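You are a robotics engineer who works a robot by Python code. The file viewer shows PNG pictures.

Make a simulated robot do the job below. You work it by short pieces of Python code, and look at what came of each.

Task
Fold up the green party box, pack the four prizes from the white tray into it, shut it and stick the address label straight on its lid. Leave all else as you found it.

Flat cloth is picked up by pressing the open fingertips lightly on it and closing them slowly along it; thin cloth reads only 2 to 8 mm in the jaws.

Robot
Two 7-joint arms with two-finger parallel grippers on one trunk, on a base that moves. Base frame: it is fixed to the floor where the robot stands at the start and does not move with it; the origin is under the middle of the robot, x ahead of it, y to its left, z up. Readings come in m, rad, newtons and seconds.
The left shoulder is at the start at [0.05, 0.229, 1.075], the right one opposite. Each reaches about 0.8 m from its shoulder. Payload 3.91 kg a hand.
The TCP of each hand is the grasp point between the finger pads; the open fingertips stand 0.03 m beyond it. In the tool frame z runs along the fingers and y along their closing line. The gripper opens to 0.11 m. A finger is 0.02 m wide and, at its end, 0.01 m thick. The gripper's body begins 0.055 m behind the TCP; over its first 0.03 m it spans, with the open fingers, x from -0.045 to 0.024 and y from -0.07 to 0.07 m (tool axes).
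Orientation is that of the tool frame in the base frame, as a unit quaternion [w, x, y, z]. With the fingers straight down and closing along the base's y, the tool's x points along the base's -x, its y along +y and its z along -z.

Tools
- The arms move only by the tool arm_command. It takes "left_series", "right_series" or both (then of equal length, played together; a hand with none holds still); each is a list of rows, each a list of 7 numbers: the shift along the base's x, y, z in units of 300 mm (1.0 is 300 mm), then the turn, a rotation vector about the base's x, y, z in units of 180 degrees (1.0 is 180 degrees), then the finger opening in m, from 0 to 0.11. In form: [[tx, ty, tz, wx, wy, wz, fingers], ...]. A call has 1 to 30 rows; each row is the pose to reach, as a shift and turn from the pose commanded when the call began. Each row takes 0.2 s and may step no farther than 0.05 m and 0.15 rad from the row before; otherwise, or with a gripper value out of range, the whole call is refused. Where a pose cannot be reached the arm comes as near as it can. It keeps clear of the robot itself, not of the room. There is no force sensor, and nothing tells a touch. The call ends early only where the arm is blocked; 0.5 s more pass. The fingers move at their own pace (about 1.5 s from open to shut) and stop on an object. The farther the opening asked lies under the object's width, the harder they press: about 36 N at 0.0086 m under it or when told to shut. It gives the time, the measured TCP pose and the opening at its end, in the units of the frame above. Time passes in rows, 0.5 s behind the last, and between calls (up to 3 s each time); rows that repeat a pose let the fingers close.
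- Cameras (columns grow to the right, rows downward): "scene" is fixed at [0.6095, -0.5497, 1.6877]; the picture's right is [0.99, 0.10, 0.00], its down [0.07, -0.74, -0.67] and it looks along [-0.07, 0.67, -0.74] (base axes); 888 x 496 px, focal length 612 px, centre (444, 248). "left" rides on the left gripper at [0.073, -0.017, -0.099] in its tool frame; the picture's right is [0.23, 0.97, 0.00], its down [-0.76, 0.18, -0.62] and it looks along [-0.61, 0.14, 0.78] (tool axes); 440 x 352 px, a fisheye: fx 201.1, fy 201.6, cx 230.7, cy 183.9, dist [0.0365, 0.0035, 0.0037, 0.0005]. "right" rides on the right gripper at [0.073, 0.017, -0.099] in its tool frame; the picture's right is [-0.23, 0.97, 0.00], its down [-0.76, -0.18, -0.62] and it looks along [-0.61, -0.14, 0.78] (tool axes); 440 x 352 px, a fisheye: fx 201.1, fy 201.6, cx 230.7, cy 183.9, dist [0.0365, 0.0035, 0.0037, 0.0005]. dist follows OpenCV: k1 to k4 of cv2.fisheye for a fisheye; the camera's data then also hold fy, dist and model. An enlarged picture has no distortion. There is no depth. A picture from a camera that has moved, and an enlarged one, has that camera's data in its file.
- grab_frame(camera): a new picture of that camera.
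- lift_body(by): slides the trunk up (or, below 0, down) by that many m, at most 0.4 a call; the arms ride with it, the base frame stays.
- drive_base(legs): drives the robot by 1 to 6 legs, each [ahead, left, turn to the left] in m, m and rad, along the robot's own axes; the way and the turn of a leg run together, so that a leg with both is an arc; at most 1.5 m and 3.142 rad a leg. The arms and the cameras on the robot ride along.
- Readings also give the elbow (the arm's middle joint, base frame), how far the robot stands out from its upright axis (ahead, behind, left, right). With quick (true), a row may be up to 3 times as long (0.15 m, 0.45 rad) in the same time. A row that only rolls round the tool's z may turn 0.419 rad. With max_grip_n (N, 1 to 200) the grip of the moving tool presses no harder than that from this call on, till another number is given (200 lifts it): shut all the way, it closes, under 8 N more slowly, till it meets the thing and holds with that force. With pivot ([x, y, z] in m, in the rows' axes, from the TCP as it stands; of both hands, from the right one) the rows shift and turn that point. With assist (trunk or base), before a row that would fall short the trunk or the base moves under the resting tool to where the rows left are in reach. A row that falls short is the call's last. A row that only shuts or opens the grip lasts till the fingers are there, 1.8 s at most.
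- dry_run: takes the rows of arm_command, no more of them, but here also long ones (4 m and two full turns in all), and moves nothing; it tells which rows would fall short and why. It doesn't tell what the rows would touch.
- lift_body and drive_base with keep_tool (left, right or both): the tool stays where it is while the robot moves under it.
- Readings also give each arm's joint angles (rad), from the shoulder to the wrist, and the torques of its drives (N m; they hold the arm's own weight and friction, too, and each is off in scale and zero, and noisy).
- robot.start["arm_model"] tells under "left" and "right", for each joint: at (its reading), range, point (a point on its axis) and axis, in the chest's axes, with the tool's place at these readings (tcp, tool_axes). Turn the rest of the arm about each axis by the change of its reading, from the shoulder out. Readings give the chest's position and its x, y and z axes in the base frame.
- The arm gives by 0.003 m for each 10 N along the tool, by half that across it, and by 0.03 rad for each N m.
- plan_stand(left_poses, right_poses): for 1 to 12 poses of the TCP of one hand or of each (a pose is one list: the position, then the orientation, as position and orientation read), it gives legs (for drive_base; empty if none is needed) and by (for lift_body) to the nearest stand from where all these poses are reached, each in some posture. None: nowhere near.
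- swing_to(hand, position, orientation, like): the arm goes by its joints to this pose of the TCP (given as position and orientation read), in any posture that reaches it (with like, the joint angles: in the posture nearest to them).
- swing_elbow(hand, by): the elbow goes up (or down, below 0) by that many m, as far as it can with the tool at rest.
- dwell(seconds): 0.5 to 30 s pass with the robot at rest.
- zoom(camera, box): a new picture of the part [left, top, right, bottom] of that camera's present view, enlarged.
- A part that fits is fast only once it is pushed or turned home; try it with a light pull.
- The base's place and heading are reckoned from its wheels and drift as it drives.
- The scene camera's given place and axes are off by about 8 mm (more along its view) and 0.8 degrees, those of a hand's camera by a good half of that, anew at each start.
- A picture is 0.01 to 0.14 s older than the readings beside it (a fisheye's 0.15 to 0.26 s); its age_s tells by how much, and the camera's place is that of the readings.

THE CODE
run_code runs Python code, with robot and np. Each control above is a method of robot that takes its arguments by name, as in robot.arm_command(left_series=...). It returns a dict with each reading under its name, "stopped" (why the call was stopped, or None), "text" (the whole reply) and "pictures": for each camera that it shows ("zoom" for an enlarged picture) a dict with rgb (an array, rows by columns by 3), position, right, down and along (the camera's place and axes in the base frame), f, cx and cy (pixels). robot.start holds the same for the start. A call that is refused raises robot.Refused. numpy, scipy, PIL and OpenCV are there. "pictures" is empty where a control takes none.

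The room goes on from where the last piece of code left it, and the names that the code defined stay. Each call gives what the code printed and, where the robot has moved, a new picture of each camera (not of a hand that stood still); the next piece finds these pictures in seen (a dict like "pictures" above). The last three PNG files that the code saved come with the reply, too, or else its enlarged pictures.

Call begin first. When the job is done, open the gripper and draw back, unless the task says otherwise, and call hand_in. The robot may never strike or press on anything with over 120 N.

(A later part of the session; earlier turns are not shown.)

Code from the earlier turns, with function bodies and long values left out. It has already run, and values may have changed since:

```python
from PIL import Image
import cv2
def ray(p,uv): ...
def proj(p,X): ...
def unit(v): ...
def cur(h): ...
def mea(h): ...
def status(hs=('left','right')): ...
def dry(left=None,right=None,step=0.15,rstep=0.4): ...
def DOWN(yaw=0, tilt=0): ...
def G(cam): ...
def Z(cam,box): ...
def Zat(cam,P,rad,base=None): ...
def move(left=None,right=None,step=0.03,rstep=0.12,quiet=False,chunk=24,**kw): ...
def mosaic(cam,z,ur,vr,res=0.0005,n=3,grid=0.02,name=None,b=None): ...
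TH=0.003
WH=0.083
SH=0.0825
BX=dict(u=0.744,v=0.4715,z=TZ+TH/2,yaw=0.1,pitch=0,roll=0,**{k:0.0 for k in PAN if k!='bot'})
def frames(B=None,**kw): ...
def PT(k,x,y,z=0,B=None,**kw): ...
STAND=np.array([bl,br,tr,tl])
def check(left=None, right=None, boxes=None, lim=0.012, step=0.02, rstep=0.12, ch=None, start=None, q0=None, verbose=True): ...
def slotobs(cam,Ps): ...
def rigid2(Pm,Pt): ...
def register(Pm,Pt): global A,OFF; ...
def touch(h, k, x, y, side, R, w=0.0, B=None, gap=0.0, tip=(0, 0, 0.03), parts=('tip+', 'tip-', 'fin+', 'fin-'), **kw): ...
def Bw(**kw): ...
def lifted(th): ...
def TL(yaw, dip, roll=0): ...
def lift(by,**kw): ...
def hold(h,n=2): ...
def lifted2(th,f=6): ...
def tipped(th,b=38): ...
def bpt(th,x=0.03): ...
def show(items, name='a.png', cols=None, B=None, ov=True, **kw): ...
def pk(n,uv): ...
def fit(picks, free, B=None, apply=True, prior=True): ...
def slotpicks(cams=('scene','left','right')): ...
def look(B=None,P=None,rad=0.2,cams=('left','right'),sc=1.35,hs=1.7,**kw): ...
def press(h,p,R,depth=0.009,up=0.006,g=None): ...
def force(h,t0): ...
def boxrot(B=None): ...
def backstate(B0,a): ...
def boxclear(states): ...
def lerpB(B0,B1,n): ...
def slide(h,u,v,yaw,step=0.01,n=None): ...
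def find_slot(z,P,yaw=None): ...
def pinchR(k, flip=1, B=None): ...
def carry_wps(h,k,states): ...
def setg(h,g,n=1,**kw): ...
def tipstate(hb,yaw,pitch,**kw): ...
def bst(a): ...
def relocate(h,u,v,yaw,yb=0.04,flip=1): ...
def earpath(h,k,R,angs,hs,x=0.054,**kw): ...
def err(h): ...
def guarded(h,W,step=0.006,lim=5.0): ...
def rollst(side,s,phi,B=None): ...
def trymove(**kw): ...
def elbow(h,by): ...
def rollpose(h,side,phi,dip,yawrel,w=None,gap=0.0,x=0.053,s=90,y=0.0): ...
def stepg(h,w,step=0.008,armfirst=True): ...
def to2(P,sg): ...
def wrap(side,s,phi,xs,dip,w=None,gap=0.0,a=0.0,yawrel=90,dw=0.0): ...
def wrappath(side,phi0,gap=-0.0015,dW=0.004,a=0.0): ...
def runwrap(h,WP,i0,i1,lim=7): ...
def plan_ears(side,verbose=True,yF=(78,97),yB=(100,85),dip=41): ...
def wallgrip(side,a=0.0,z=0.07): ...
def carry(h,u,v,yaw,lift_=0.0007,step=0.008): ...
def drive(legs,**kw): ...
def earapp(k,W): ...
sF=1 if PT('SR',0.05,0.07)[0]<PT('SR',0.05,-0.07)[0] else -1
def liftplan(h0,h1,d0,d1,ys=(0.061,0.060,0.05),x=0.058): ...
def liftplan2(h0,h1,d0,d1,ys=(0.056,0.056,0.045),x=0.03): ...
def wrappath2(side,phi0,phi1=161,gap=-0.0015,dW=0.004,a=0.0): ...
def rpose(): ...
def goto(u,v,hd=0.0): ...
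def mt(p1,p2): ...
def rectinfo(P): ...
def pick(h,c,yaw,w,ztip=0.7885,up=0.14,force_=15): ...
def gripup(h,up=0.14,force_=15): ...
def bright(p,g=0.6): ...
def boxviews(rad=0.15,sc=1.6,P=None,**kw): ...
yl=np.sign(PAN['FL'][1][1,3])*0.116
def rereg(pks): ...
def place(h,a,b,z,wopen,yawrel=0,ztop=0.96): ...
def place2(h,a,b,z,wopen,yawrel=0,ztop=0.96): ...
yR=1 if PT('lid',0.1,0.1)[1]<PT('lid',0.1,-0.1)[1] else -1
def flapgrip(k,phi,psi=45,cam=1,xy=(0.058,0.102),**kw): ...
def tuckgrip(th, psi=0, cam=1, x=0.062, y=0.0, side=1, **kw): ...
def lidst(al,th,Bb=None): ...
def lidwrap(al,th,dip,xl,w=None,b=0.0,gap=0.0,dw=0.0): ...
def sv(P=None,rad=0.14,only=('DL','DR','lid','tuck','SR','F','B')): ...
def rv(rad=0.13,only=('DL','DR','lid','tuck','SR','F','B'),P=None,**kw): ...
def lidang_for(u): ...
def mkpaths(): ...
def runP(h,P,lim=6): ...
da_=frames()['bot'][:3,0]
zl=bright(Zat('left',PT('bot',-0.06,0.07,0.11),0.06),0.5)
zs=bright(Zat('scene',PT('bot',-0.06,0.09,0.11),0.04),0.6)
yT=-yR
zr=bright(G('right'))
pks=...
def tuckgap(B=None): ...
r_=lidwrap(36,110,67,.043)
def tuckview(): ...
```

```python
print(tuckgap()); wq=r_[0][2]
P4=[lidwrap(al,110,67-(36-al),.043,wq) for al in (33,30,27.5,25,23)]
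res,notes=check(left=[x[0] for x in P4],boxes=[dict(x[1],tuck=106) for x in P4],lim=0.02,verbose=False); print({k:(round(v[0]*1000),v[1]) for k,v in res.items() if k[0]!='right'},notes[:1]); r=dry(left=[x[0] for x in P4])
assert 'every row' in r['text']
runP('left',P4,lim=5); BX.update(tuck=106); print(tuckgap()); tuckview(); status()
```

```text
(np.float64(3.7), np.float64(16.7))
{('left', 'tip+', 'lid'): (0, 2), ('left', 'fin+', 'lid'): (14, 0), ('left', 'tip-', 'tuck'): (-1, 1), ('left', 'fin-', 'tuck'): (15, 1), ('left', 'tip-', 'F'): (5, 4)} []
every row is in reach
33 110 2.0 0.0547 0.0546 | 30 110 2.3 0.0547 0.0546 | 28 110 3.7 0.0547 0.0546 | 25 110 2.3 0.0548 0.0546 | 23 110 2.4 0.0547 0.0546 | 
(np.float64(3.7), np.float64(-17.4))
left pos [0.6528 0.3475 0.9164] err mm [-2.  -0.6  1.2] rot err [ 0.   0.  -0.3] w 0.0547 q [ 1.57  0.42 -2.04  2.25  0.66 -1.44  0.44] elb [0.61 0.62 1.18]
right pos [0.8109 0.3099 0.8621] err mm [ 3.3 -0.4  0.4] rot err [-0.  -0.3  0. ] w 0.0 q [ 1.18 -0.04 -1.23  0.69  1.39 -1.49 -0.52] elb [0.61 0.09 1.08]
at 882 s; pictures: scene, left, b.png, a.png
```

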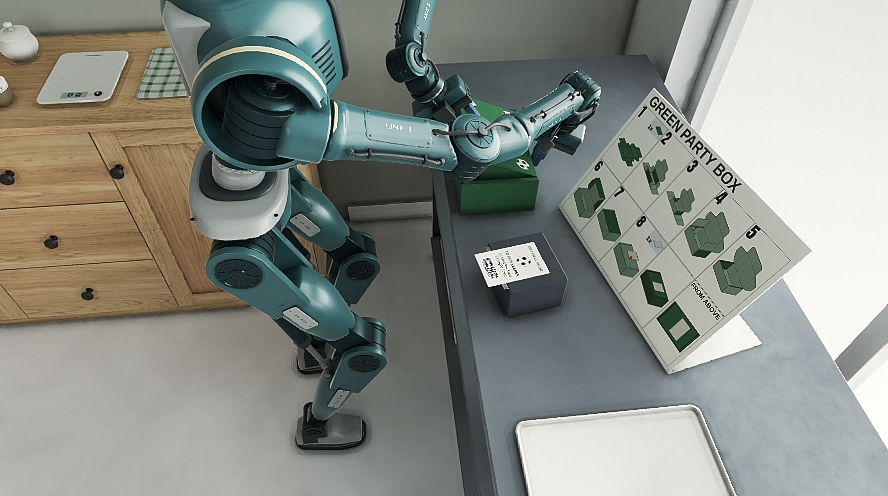

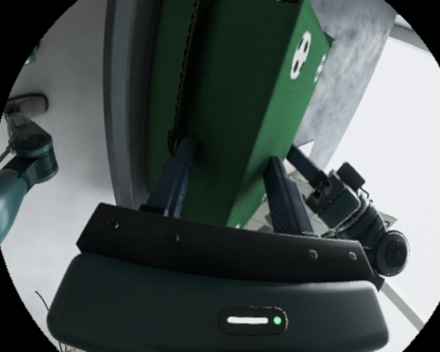

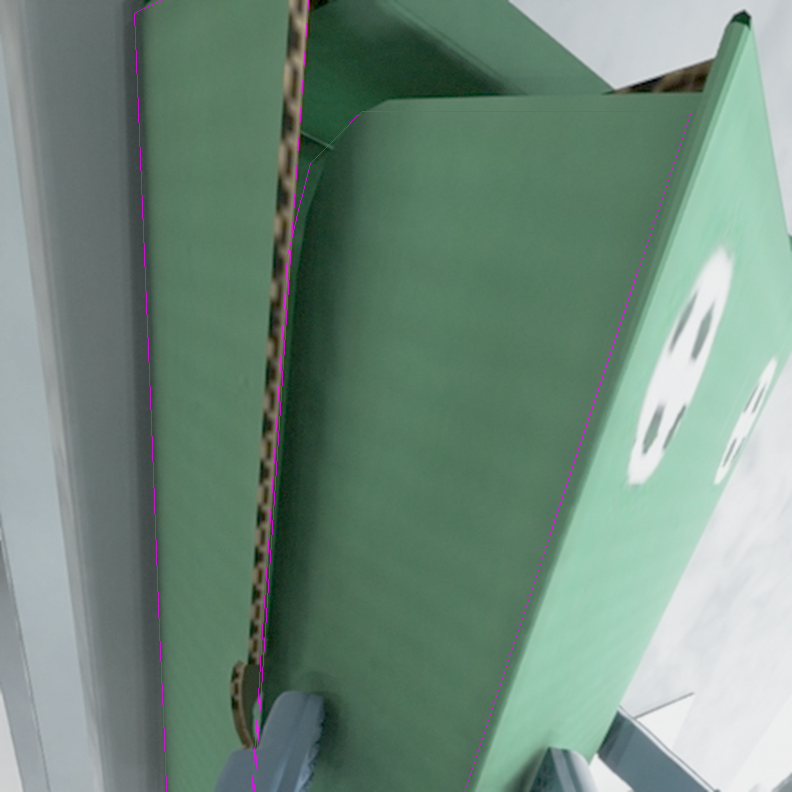

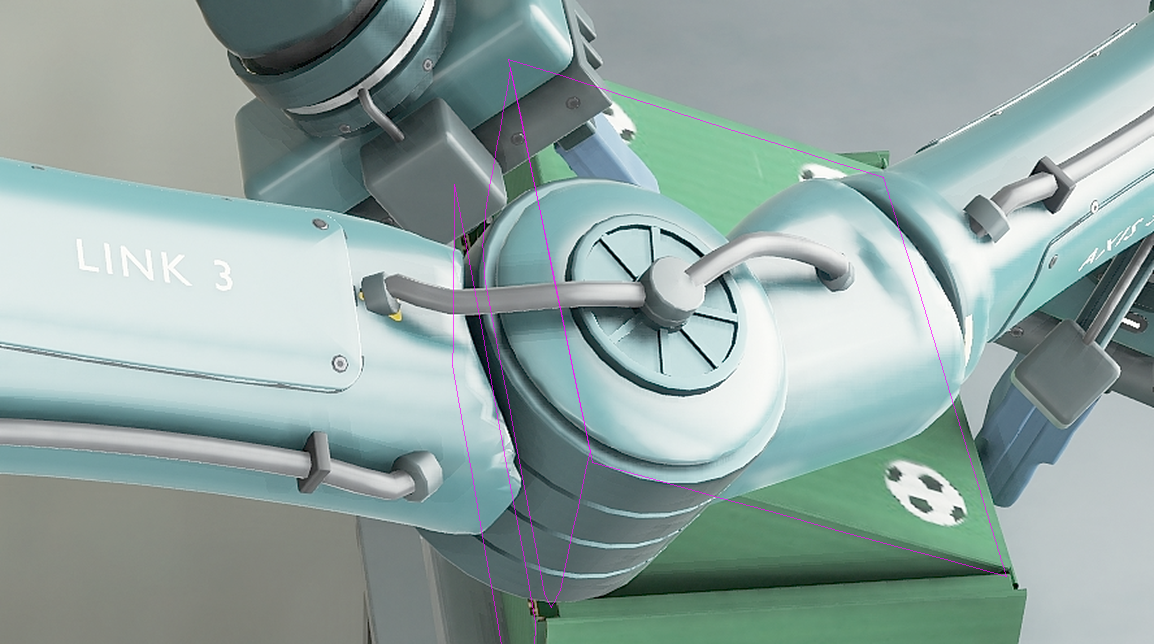

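```python
P5=[lidwrap(23,101,dp,.043,w) for dp,w in [(60,wq),(66,0.059),(72,0.064),(78,0.070),(84,0.077),(88,0.084)]]
P6=[lidwrap(al,np.interp(al,[0,23],[88,101]),88,np.interp(al,[0,23],[.036,.043]),0.084) for al in (19,15,11,7,4,1.5)]
res,notes=check(left=[x[0] for x in P5+P6],boxes=[x[1] for x in P5+P6],lim=0.02,verbose=False); print({k:(round(v[0]*1000),v[1]) for k,v in res.items() if k[0]!='right'},notes[:1]); r=dry(left=[x[0] for x in P5[::2]+P6[::2]])
assert 'every row' in r['text']
ok=runP('left',P5,lim=5)
if ok: ok=runP('left',P6,lim=7)
status(); sv(); show([(bright(G('right')),1.3),(bright(G('left')),2)],'b.png',only=['F','lid'])
```

```text
{('left', 'tip+', 'lid'): (0, 6), ('left', 'fin+', 'lid'): (16, 0), ('left', 'tip-', 'F'): (9, 0), ('left', 'tip-', 'tuck'): (-1, 0), ('left', 'fin-', 'tuck'): (15, 0)} []
every row is in reach
23 101 1.9 0.0547 0.0546 | 23 101 2.6 0.0587 0.059 | 23 101 1.9 0.0639 0.064 | 23 101 2.8 0.0699 0.07 | 23 101 1.0 0.0769 0.077 | 23 101 1.6 0.0839 0.084 | 
19 98.73913043478261 0.9 0.084 0.084 | 15 96.47826086956522 1.3 0.0841 0.084 | 11 94.21739130434783 0.9 0.084 0.084 | 7 91.95652173913044 0.5 0.084 0.084 | 4 90.26086956521739 1.3 0.084 0.084 | 2 88.84782608695652 1.8 0.0835 0.084 | 
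left pos [0.6366 0.3472 0.8977] err mm [ 0.8 -1.1  1.2] rot err [-0.  0.  0.] w 0.0835 q [ 1.56  0.47 -1.9   2.    1.38 -1.27 -0.03] elb [0.6  0.64 1.18]
right pos [0.8114 0.3103 0.8617] err mm [ 3.8  0.1 -0. ] rot err [ 0.  -0.2  0. ] w 0.0 q [ 1.18 -0.04 -1.23  0.69  1.39 -1.49 -0.52] elb [0.61 0.08 1.08]
at 891 s; pictures: scene, left, a.png, b.png
```

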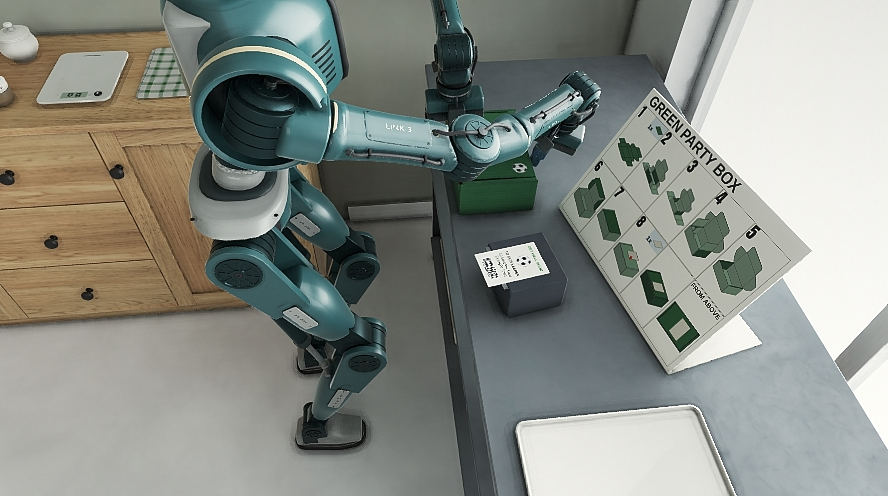

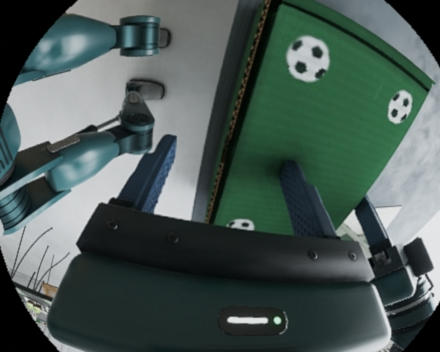

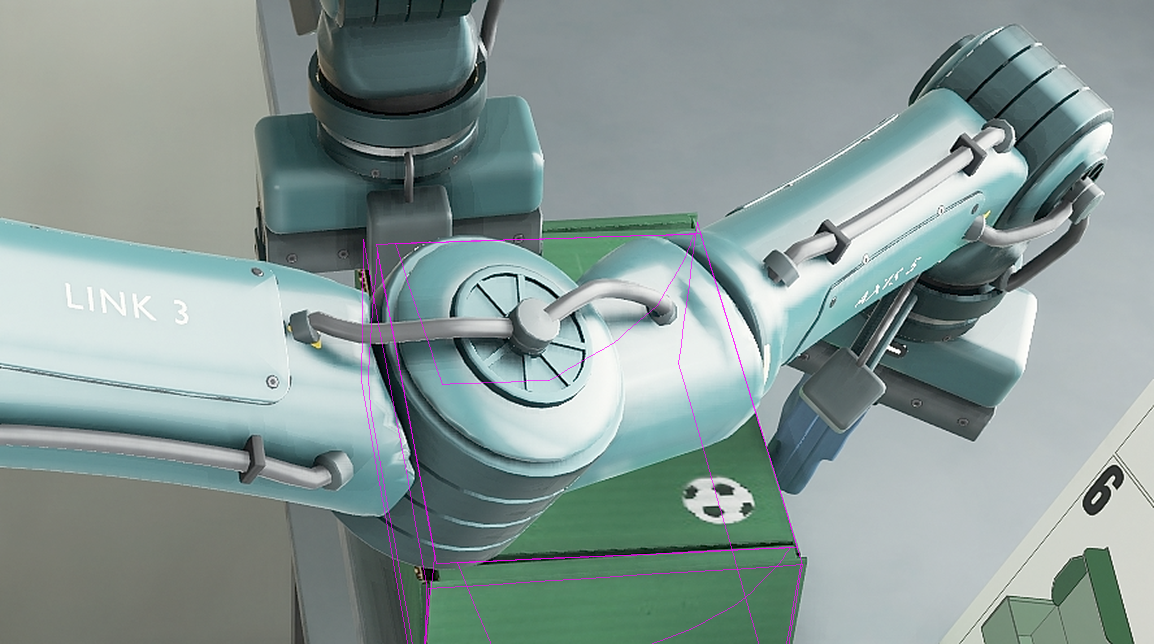

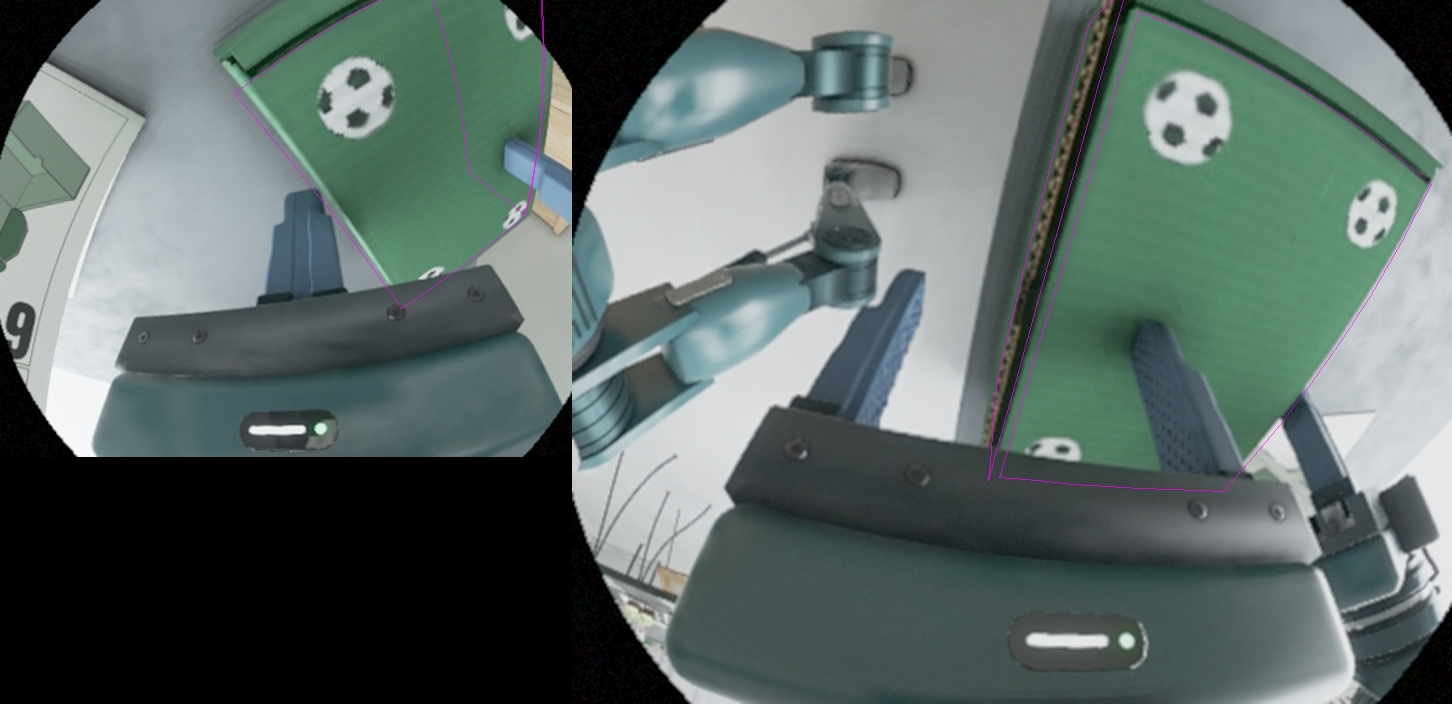

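```python
p,R=cur('right'); f=R.apply([0,0,1])
Wr=[(p+0.012*da_,R),(p+0.012*da_-0.07*f,R),(np.array([0.78,0.17,0.95]),R),(np.array([0.64,0.10,0.95]),DOWN(70,20))]
res,_=check(right=Wr,lim=0.025,verbose=False); print({k:(round(v[0]*1000),v[1]) for k,v in res.items() if k[0]!='left' and v[1]>0}); r=dry(right=Wr); assert 'every row' in r['text']
move(right=Wr,step=0.015)
p,R=cur('left')
for dz in (0.002,0.004,0.006,0.008,0.010,0.012):
    move(left=[(p-[0,0,dz],R),(None,None)],step=0.002,quiet=True); e=(mea('left')[0]-cur('left')[0])[2]; print(dz,round(mea('left')[0][2],4),round(e*1000,1))
    if e>0.0045: break
i1=bright(G('right'))
move(left=[(p+[0,0,0.004],R),(p+[0,0,0.012],R)],step=0.002,quiet=True); move(left=[(p+[0,0,0.06],R)],step=0.01); hold('left',2)
sv(); show([(i1,1.6),(bright(G('right')),1.6)],'b.png',ov=False)
```

```text
{}
every row is in reach
right pos [0.6417 0.1009 0.9469] err mm [ 1.7  0.9 -3.1] rot err [-0.2 -0.1 -0.2] w 0.0 q [ 0.86  1.06 -1.    2.25  1.32 -1.37 -0.14] elb [ 0.46 -0.21  1.09]
0.002 0.8965 2.0
0.004 0.8934 0.9
0.006 0.8917 1.2
0.008 0.8912 2.7
0.01 0.8905 4.0
0.012 0.8902 5.7
left pos [0.6368 0.3479 0.9563] err mm [ 0.9 -0.4 -0.2] rot err [-0.1  0.1 -0.2] w 0.0841 q [ 1.67  0.49 -1.83  2.05  1.52 -1.34 -0.05] elb [0.6  0.64 1.22]
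left pos [0.6368 0.348  0.9564] err mm [ 0.9 -0.3 -0.1] rot err [ 0.   0.2 -0.2] w 0.0841 q [ 1.67  0.49 -1.83  2.05  1.52 -1.34 -0.05] elb [0.6  0.64 1.22]
at 905 s; pictures: scene, right, left, a.png, b.png
```

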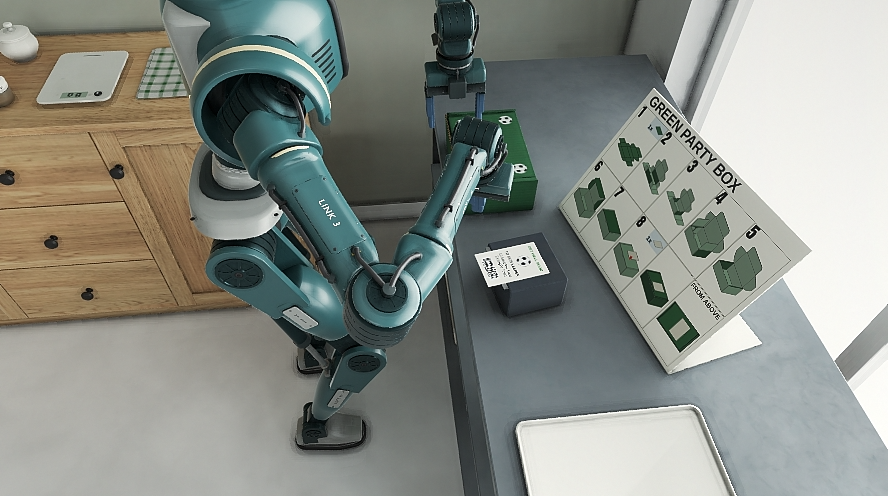

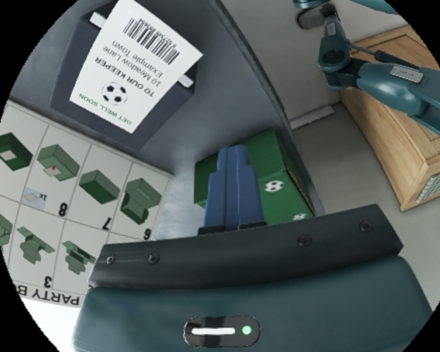

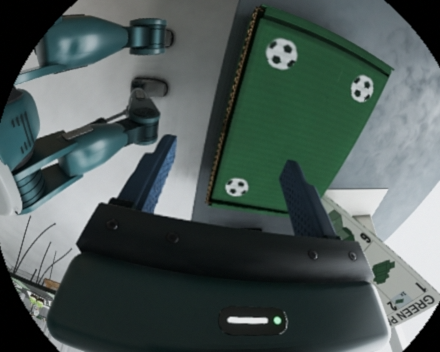

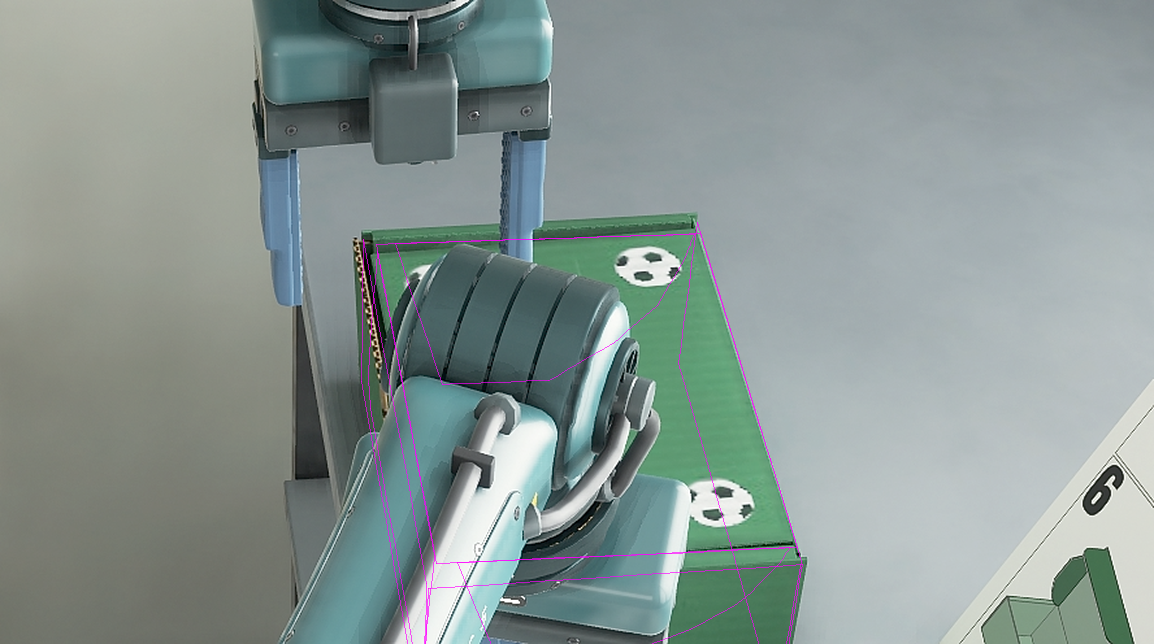

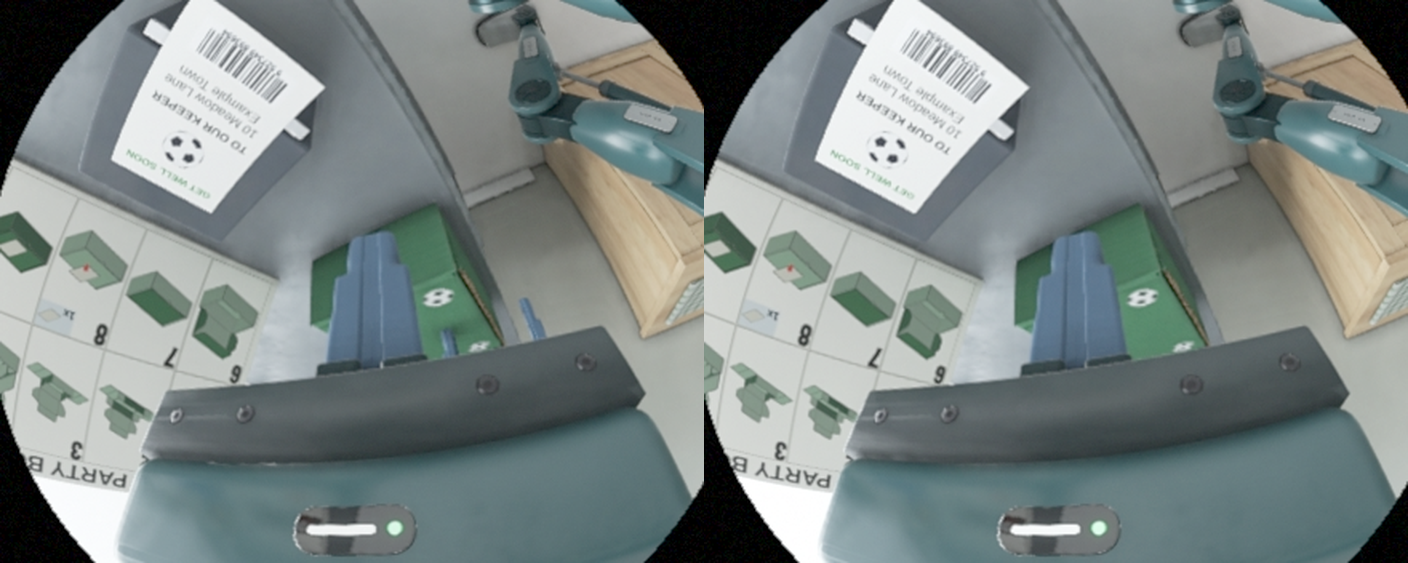

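```python
BX.update(B=89.5,lid=91.5,tuck=90)
move(left=[(np.array([0.66,0.47,0.99]),DOWN(-30,0),0.11)],right=[(np.array([0.74,0.03,0.975]),DOWN(0,0),0.11)],step=0.025); hold('right',2)
LA=G('right')['position'].copy()
mosaic('right',0.851,(0.58,0.82),(-0.08,0.14),res=0.00025,n=2,name='a.png')
show([(bright(Zat('right',[0.64,0.03,0.85],0.055),0.8),1.7),(bright(G('right'),0.8),1.6)],'b.png',ov=False)
```

```text
left pos [0.6614 0.4698 0.9906] err mm [ 1.4 -0.2  0.6] rot err [-0.4  0.  -0.1] w 0.1099 q [ 1.74  0.88 -1.81  2.07  1.62 -1.42  0.63] elb [0.52 0.73 1.22]
right pos [0.7417 0.0277 0.9763] err mm [ 1.7 -2.3  1.3] rot err [-0.1  0.   0.2] w 0.1102 q [ 1.08  0.84 -0.99  1.77  1.29 -1.82  0.81] elb [ 0.53 -0.17  1.1 ]
right pos [0.7418 0.0276 0.9763] err mm [ 1.8 -2.4  1.3] rot err [-0.1  0.   0.2] w 0.1102 q [ 1.08  0.84 -0.99  1.77  1.29 -1.82  0.81] elb [ 0.53 -0.17  1.1 ]
at 908 s; pictures: scene, right, left, a.png, b.png
```

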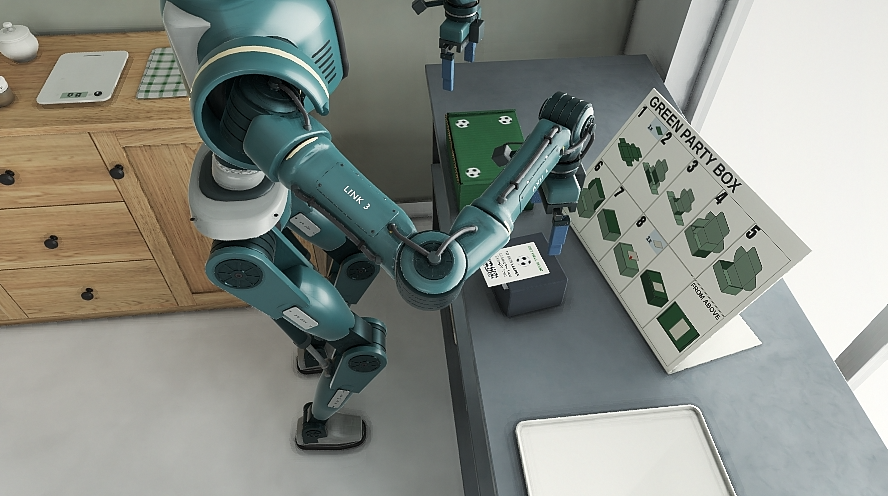

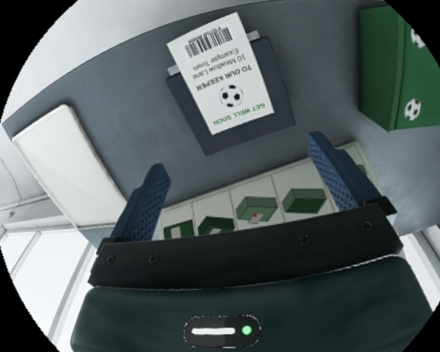

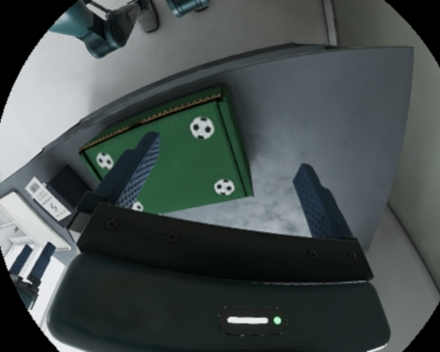

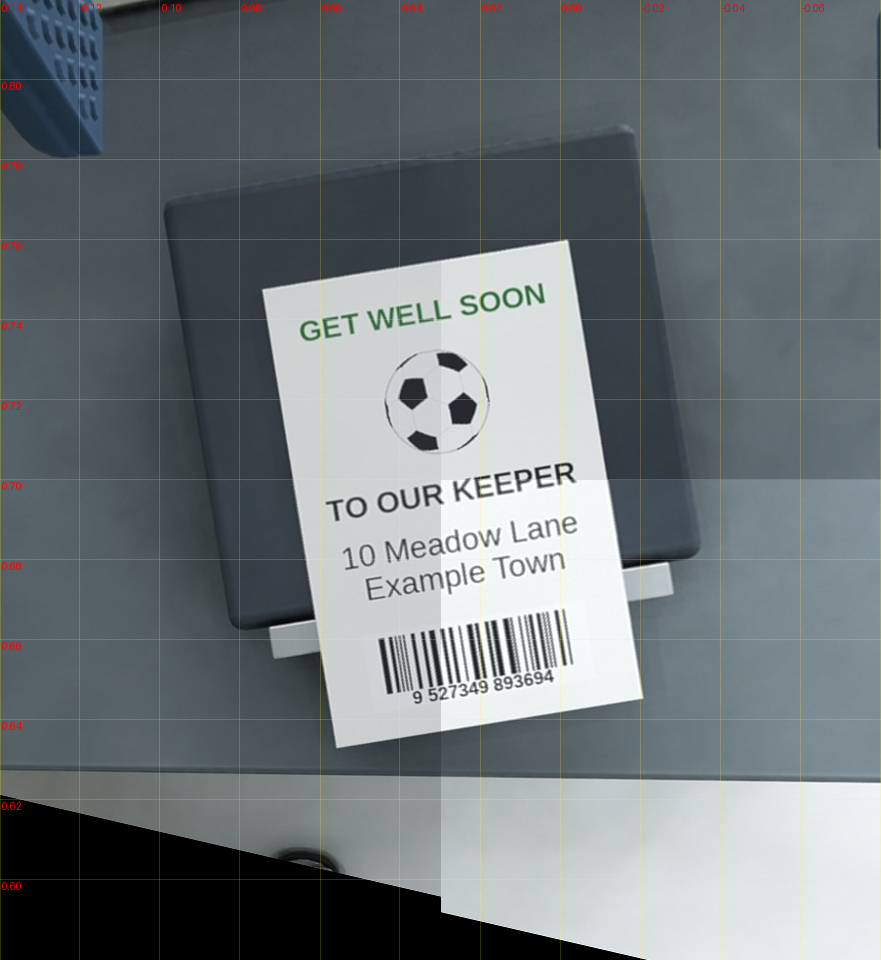

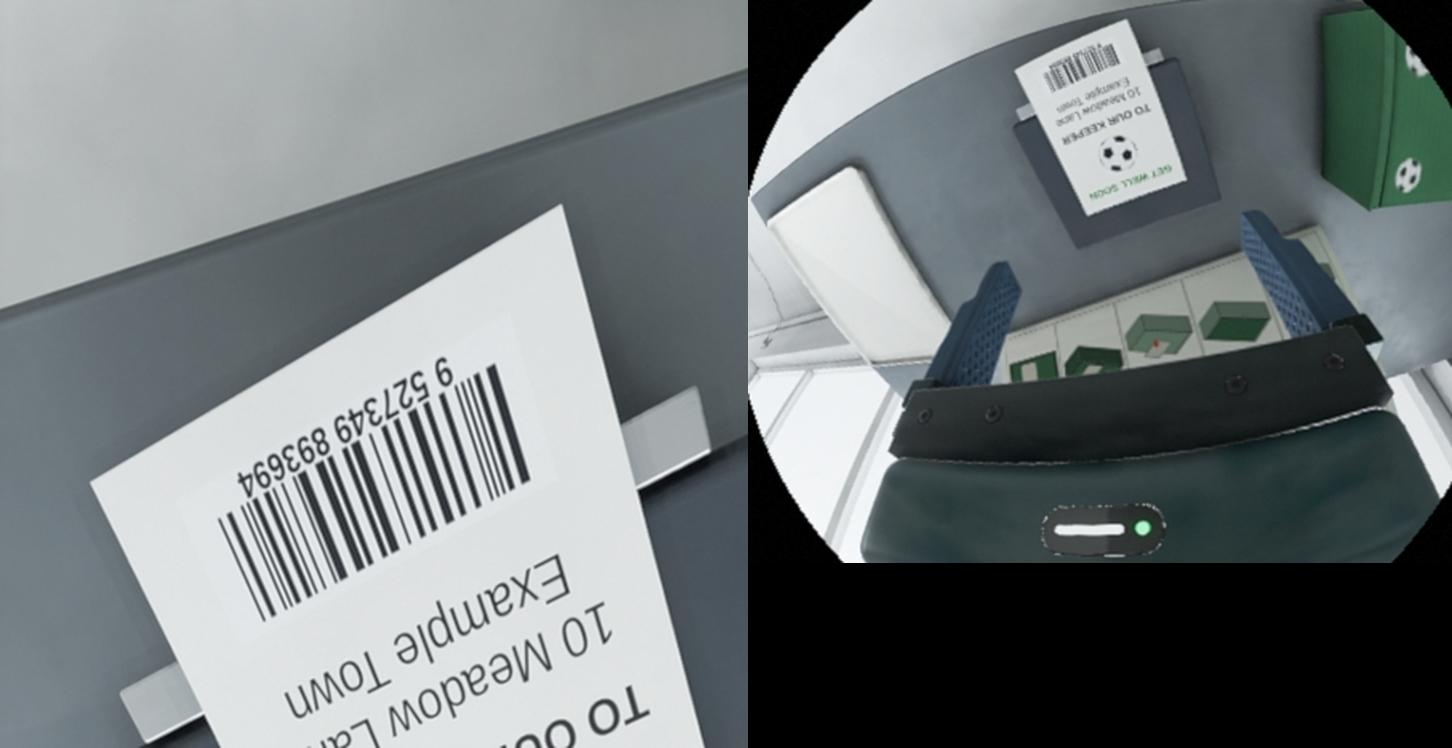

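```python
S0,S1,S2,S3=[np.array(s,float) for s in STAND]
def standmos(cam,sr,tr,res=0.00015,name='a.png'):
    ex=unit(S1-S0); ey=unit(S3-S0); ss=np.arange(sr[0],sr[1],res); ts=np.arange(tr[1],tr[0],-res)
    Tt,Ss=np.meshgrid(ts,ss,indexing='ij'); X=S0+Ss[...,None]*ex+Tt[...,None]*ey; b=G(cam); uv=proj(b,X[::20,::20]).reshape(-1,2)
    zz=Z(cam,[max(0,uv[:,0].min()-3),max(0,uv[:,1].min()-3),min(b['rgb'].shape[1],uv[:,0].max()+3),min(b['rgb'].shape[0],uv[:,1].max()+3)])
    uv=proj(zz,X).astype(np.float32); Image.fromarray(cv2.remap(zz['rgb'].astype(np.uint8),uv[...,0],uv[...,1],cv2.INTER_CUBIC)).save(name)
standmos('scene',(0.15,0.42),(0.0,0.145),res=0.0002,name='a.png')
standmos('scene',(0.325,0.42),(0.02,0.12),res=0.00012,name='b.png')
```

```text
at 908 s; pictures: a.png, b.png
```

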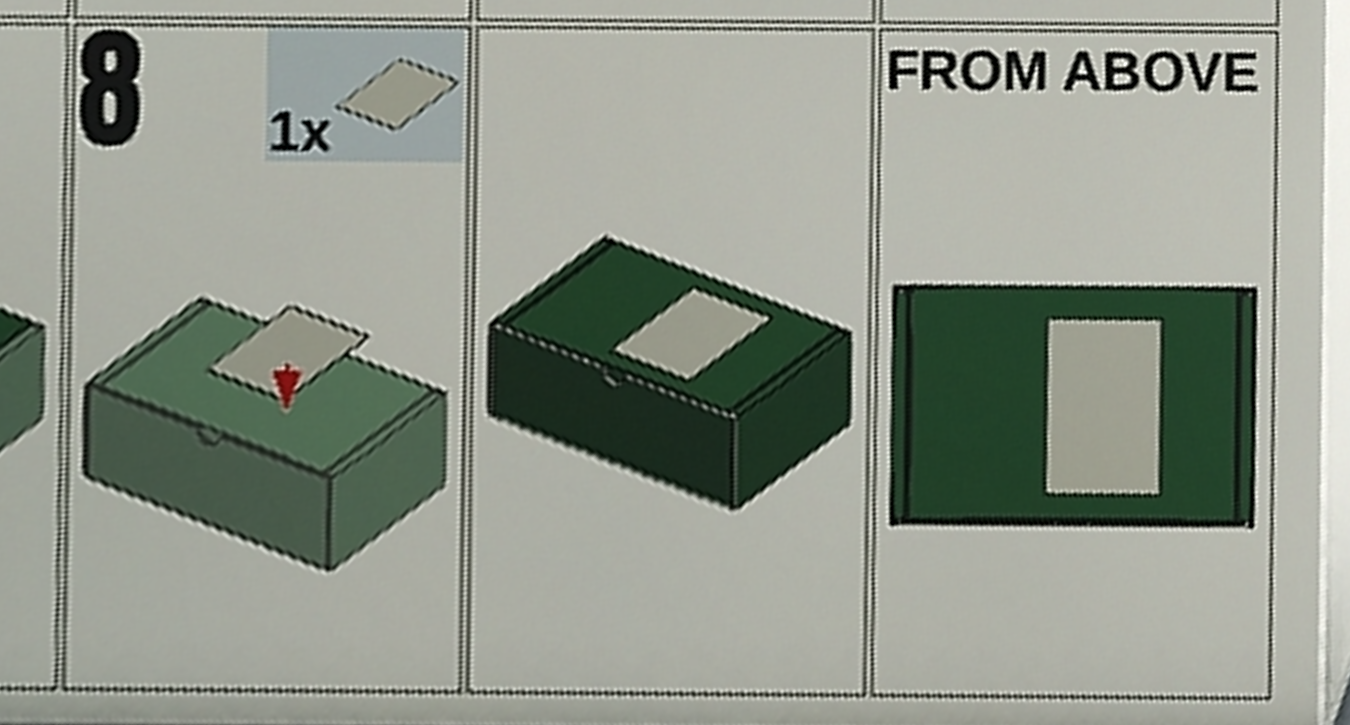

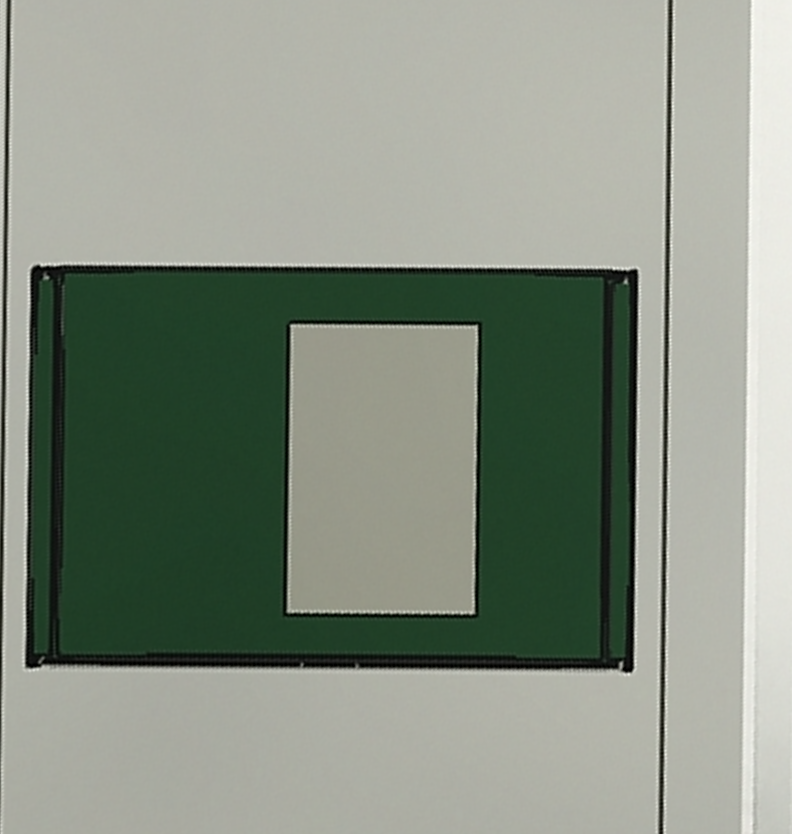

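```python
def mp(x,y,res=0.00025,u0=0.82,v0=0.14,z=0.851): return np.array([u0-y*res,v0-x*res,z])
LC=[mp(262,290),mp(568,239),mp(643,698),mp(336,748)]; lyaw=9.2
near=(LC[2]+LC[3])/2; ld=np.array([np.cos(np.radians(lyaw)),np.sin(np.radians(lyaw)),0]); print(near)
for roll in (0,180):
    R=TL(lyaw,0,roll); pg=near+(0.016-0.03)*ld
    W=[(np.array([0.66,0.0,0.95]),TL(lyaw+20,55,roll),0.04),(np.array([0.60,0.0,0.90]),TL(lyaw,25,roll),0.04),(pg-0.04*ld+[0,0,0.01],R,0.04),(pg-0.035*ld,R,0.04),(pg,R,0.04)]
    print(roll); res,notes=check(right=W,lim=0.02); r=dry(right=W)
```

```text
[0.6392 0.0176 0.851 ]
0
R.tip--disp -12@4; R.fin--disp 15@4; R.tip+-disp 15@4
right wp1 ik err 0.056 q [ 0.69  1.59 -1.54  2.48 -0.34 -0.71  3.  ]
right wp1 ik err 0.118 q [ 0.51  1.56 -1.5   2.47 -0.62 -0.83  3.  ]
right wp2 ik err 0.006 q [-0.88  0.49  0.06  2.28 -1.05 -0.13  3.  ]
right end q [-0.68  0.24  0.06  2.   -0.16  0.26  1.95]
right hand would fall short: row 6, 7, 8, 9, 10 (row 6: joint 4, 7 at its end (1 is at the shoulder); short by 0.034 m and 0.279 rad; another posture of the arm reaches the last pose; with assist the robot looks for a place from which the rows are in reach)
180
R.tip+-disp -12@4; R.fin+-disp 15@4; R.tip--disp 15@4
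right end q [ 0.04  1.14 -1.24  2.   -1.49 -1.13  0.71]
every row is in reach
at 908 s; pictures: scene
```

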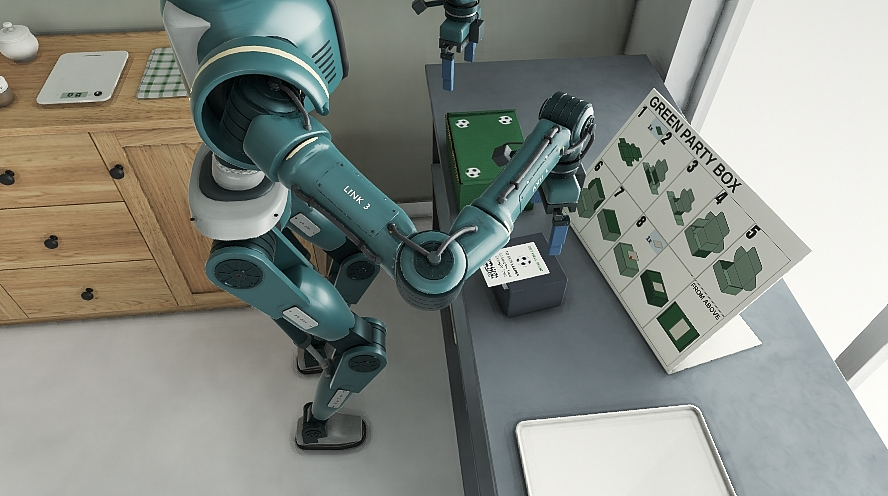

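```python
drive([[-0.07,0,0]]); print(rpose())
R=TL(lyaw,0,180); pg=near+(0.016-0.03)*ld
W=[(np.array([0.62,0.0,0.95]),TL(lyaw+20,55,180),0.04),(np.array([0.58,0.0,0.90]),TL(lyaw,25,180),0.04),(pg-0.04*ld+[0,0,0.01],R,0.04),(pg-0.03*ld,R,0.04)]
res,notes=check(right=W,lim=0.02); r=dry(right=W); assert 'every row' in r['text']
move(right=W,step=0.02); hold('right',2)
zr=bright(Zat('right',[0.68,0.02,0.85],0.06),0.8)
show([(zr,1.7),(bright(G('right'),0.8),1.6)],'b.png',ov=False)
show([(bright(Zat('scene',[0.68,0.03,0.85],0.05),0.8),1.3)],'a.png',ov=False)
```

```text
['trunk travel left (down, up): [-0.409, 0.094]', 'robot x, y, heading: [0.1452, 0.3032, 0.21]', 'chest position: [0.147, 0.3082, 1.1899]']
[0.199  0.2716 0.9444]
R.tip+-disp 18@3
right end q [ 0.14  1.11 -1.23  1.94 -1.43 -1.05  0.73]
every row is in reach
right pos [0.5956 0.0114 0.8528] err mm [-0.2  0.8  1.8] rot err [ 0.2 -0.  -0. ] w 0.0399 q [ 0.28  1.12 -1.4   1.94 -1.4  -1.11  0.74] elb [ 0.3  -0.22  1.04]
right pos [0.5953 0.0112 0.853 ] err mm [-0.5  0.6  2. ] rot err [ 0.2  0.1 -0.2] w 0.0399 q [ 0.28  1.13 -1.4   1.94 -1.39 -1.11  0.74] elb [ 0.3  -0.23  1.05]
at 917 s; pictures: scene, right, left, b.png, a.png
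```

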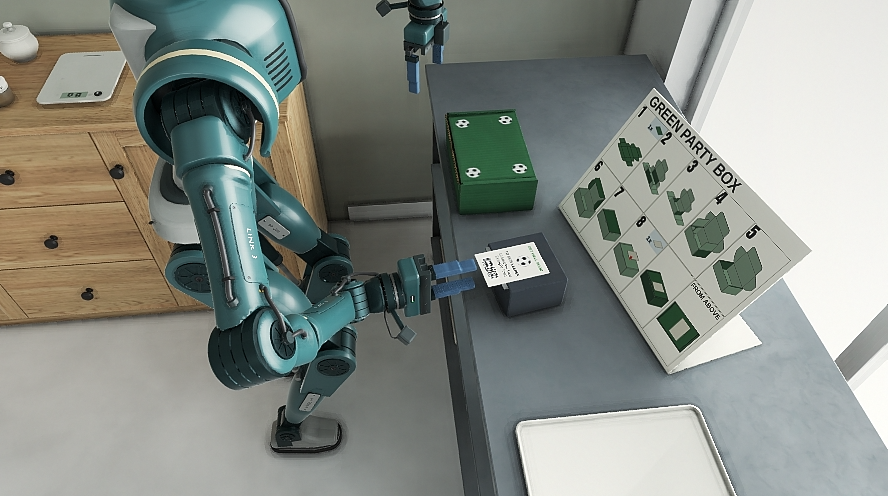

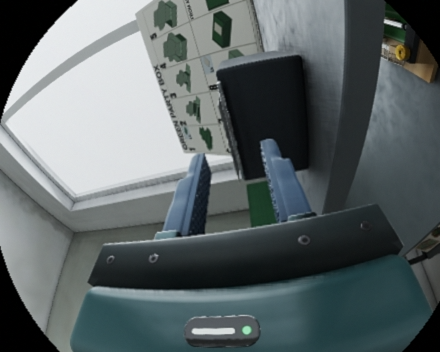

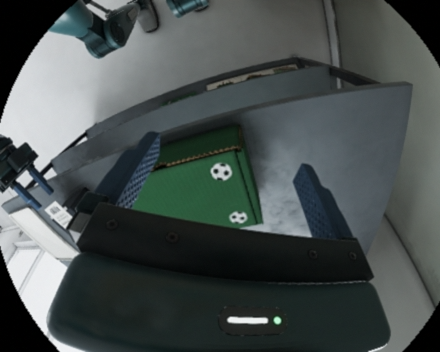

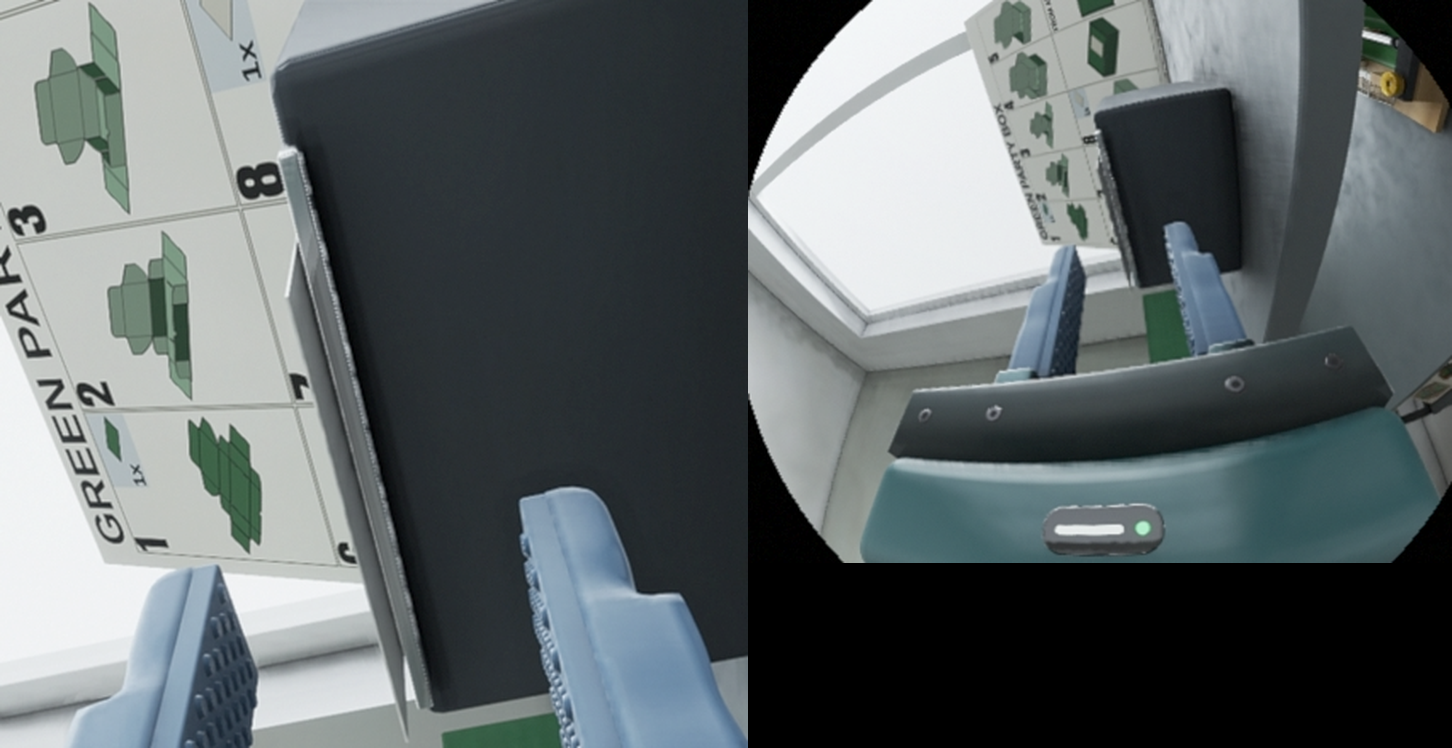

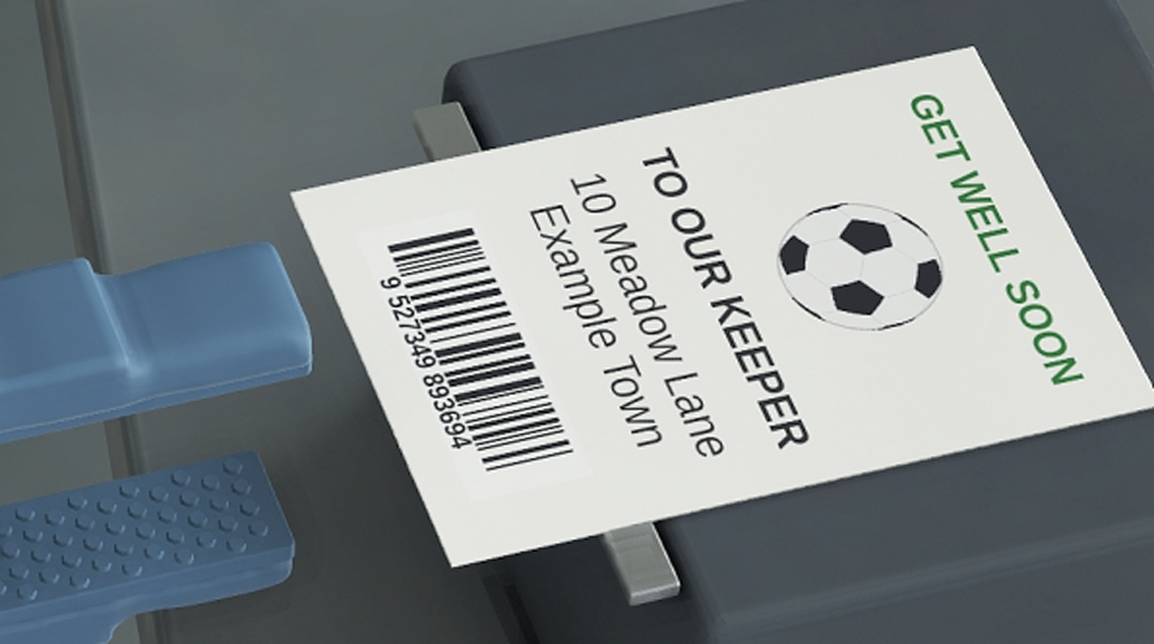

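```python
def tri2(rs):
    A_=np.zeros((3,3)); b_=np.zeros(3)
    for C,d in rs: d=unit(d); M=np.eye(3)-np.outer(d,d); A_+=M; b_+=M@C
    X=np.linalg.solve(A_,b_); return X,[round(np.linalg.norm(np.cross(X-C,unit(d)))*1000,1) for C,d in rs]
LT=[]
for i,uv,uvs in ((2,(287,295),(452,567)),(3,(407,741),(291,192)),(1,(297,243),None)):
    X,e=tri2([(LA,LC[i]-LA),ray(*pk('b',uv))]); LT.append(X); print(i,np.round(X,4),e)
    if uvs: print('  scene',tri2([ray(*pk('a',uvs)),ray(*pk('b',uv))]))
print(np.round(mea('right')[0],4))
```

```text
2 [ 0.6458 -0.0198  0.8539] [np.float64(0.1), np.float64(0.1)]
  scene (array([ 0.6518, -0.0176,  0.8544]), [np.float64(0.6), np.float64(0.6)])
3 [0.6336 0.0557 0.8536] [np.float64(0.3), np.float64(0.3)]
  scene (array([0.6386, 0.059 , 0.8537]), [np.float64(1.2), np.float64(1.2)])
1 [0.751  0.0082 0.865 ] [np.float64(7.7), np.float64(7.7)]
[0.5953 0.0112 0.853 ]
at 917 s; pictures: none, as the robot has not moved
```

```python
near=(LT[0]+LT[1])/2; R=TL(lyaw,0,180); pg=near+(0.018-0.03)*ld
def servo(h,p,R,g=None,n=3,tol=0.0006,step=0.006):
    pc=np.array(p,float)
    for i in range(n):
        move(**{h:[(pc,R,g),(None,None)]},step=step,quiet=True); e=mea(h)[0]-p
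        if np.linalg.norm(e)<tol: break
        pc=pc-e*0.8
    print('servo err',np.round((mea(h)[0]-p)*1000,1),'rot',np.round(np.degrees((mea(h)[1]*R.inv()).as_rotvec()),1))
servo('right',pg-0.02*ld,R,0.025); off=cur('right')[0]-(pg-0.02*ld)
move(right=[(pg+off,R,0.025)],step=0.005,quiet=True); setg('right',0.008,2,quiet=True); e=mea('right')[0]-pg; print(np.round(e*1000,1))
if abs(e[2])>0.0005: move(right=[(cur('right')[0]-[0,0,e[2]],R),(None,None)],quiet=True); print(np.round((mea('right')[0]-pg)*1000,1))
zr=bright(Zat('right',near,0.035),0.8)
show([(zr,1.7)],'b.png',ov=False); show([(bright(Zat('scene',[0.68,0.03,0.85],0.05),0.8),1.0)],'a.png',ov=False)
```

```text
servo err [-1.   1.2 -1. ] rot [ 0.2  0.1 -0.2]
[-0.4 -1.4 -0.3]
at 921 s; pictures: scene, right, b.png, a.png
```

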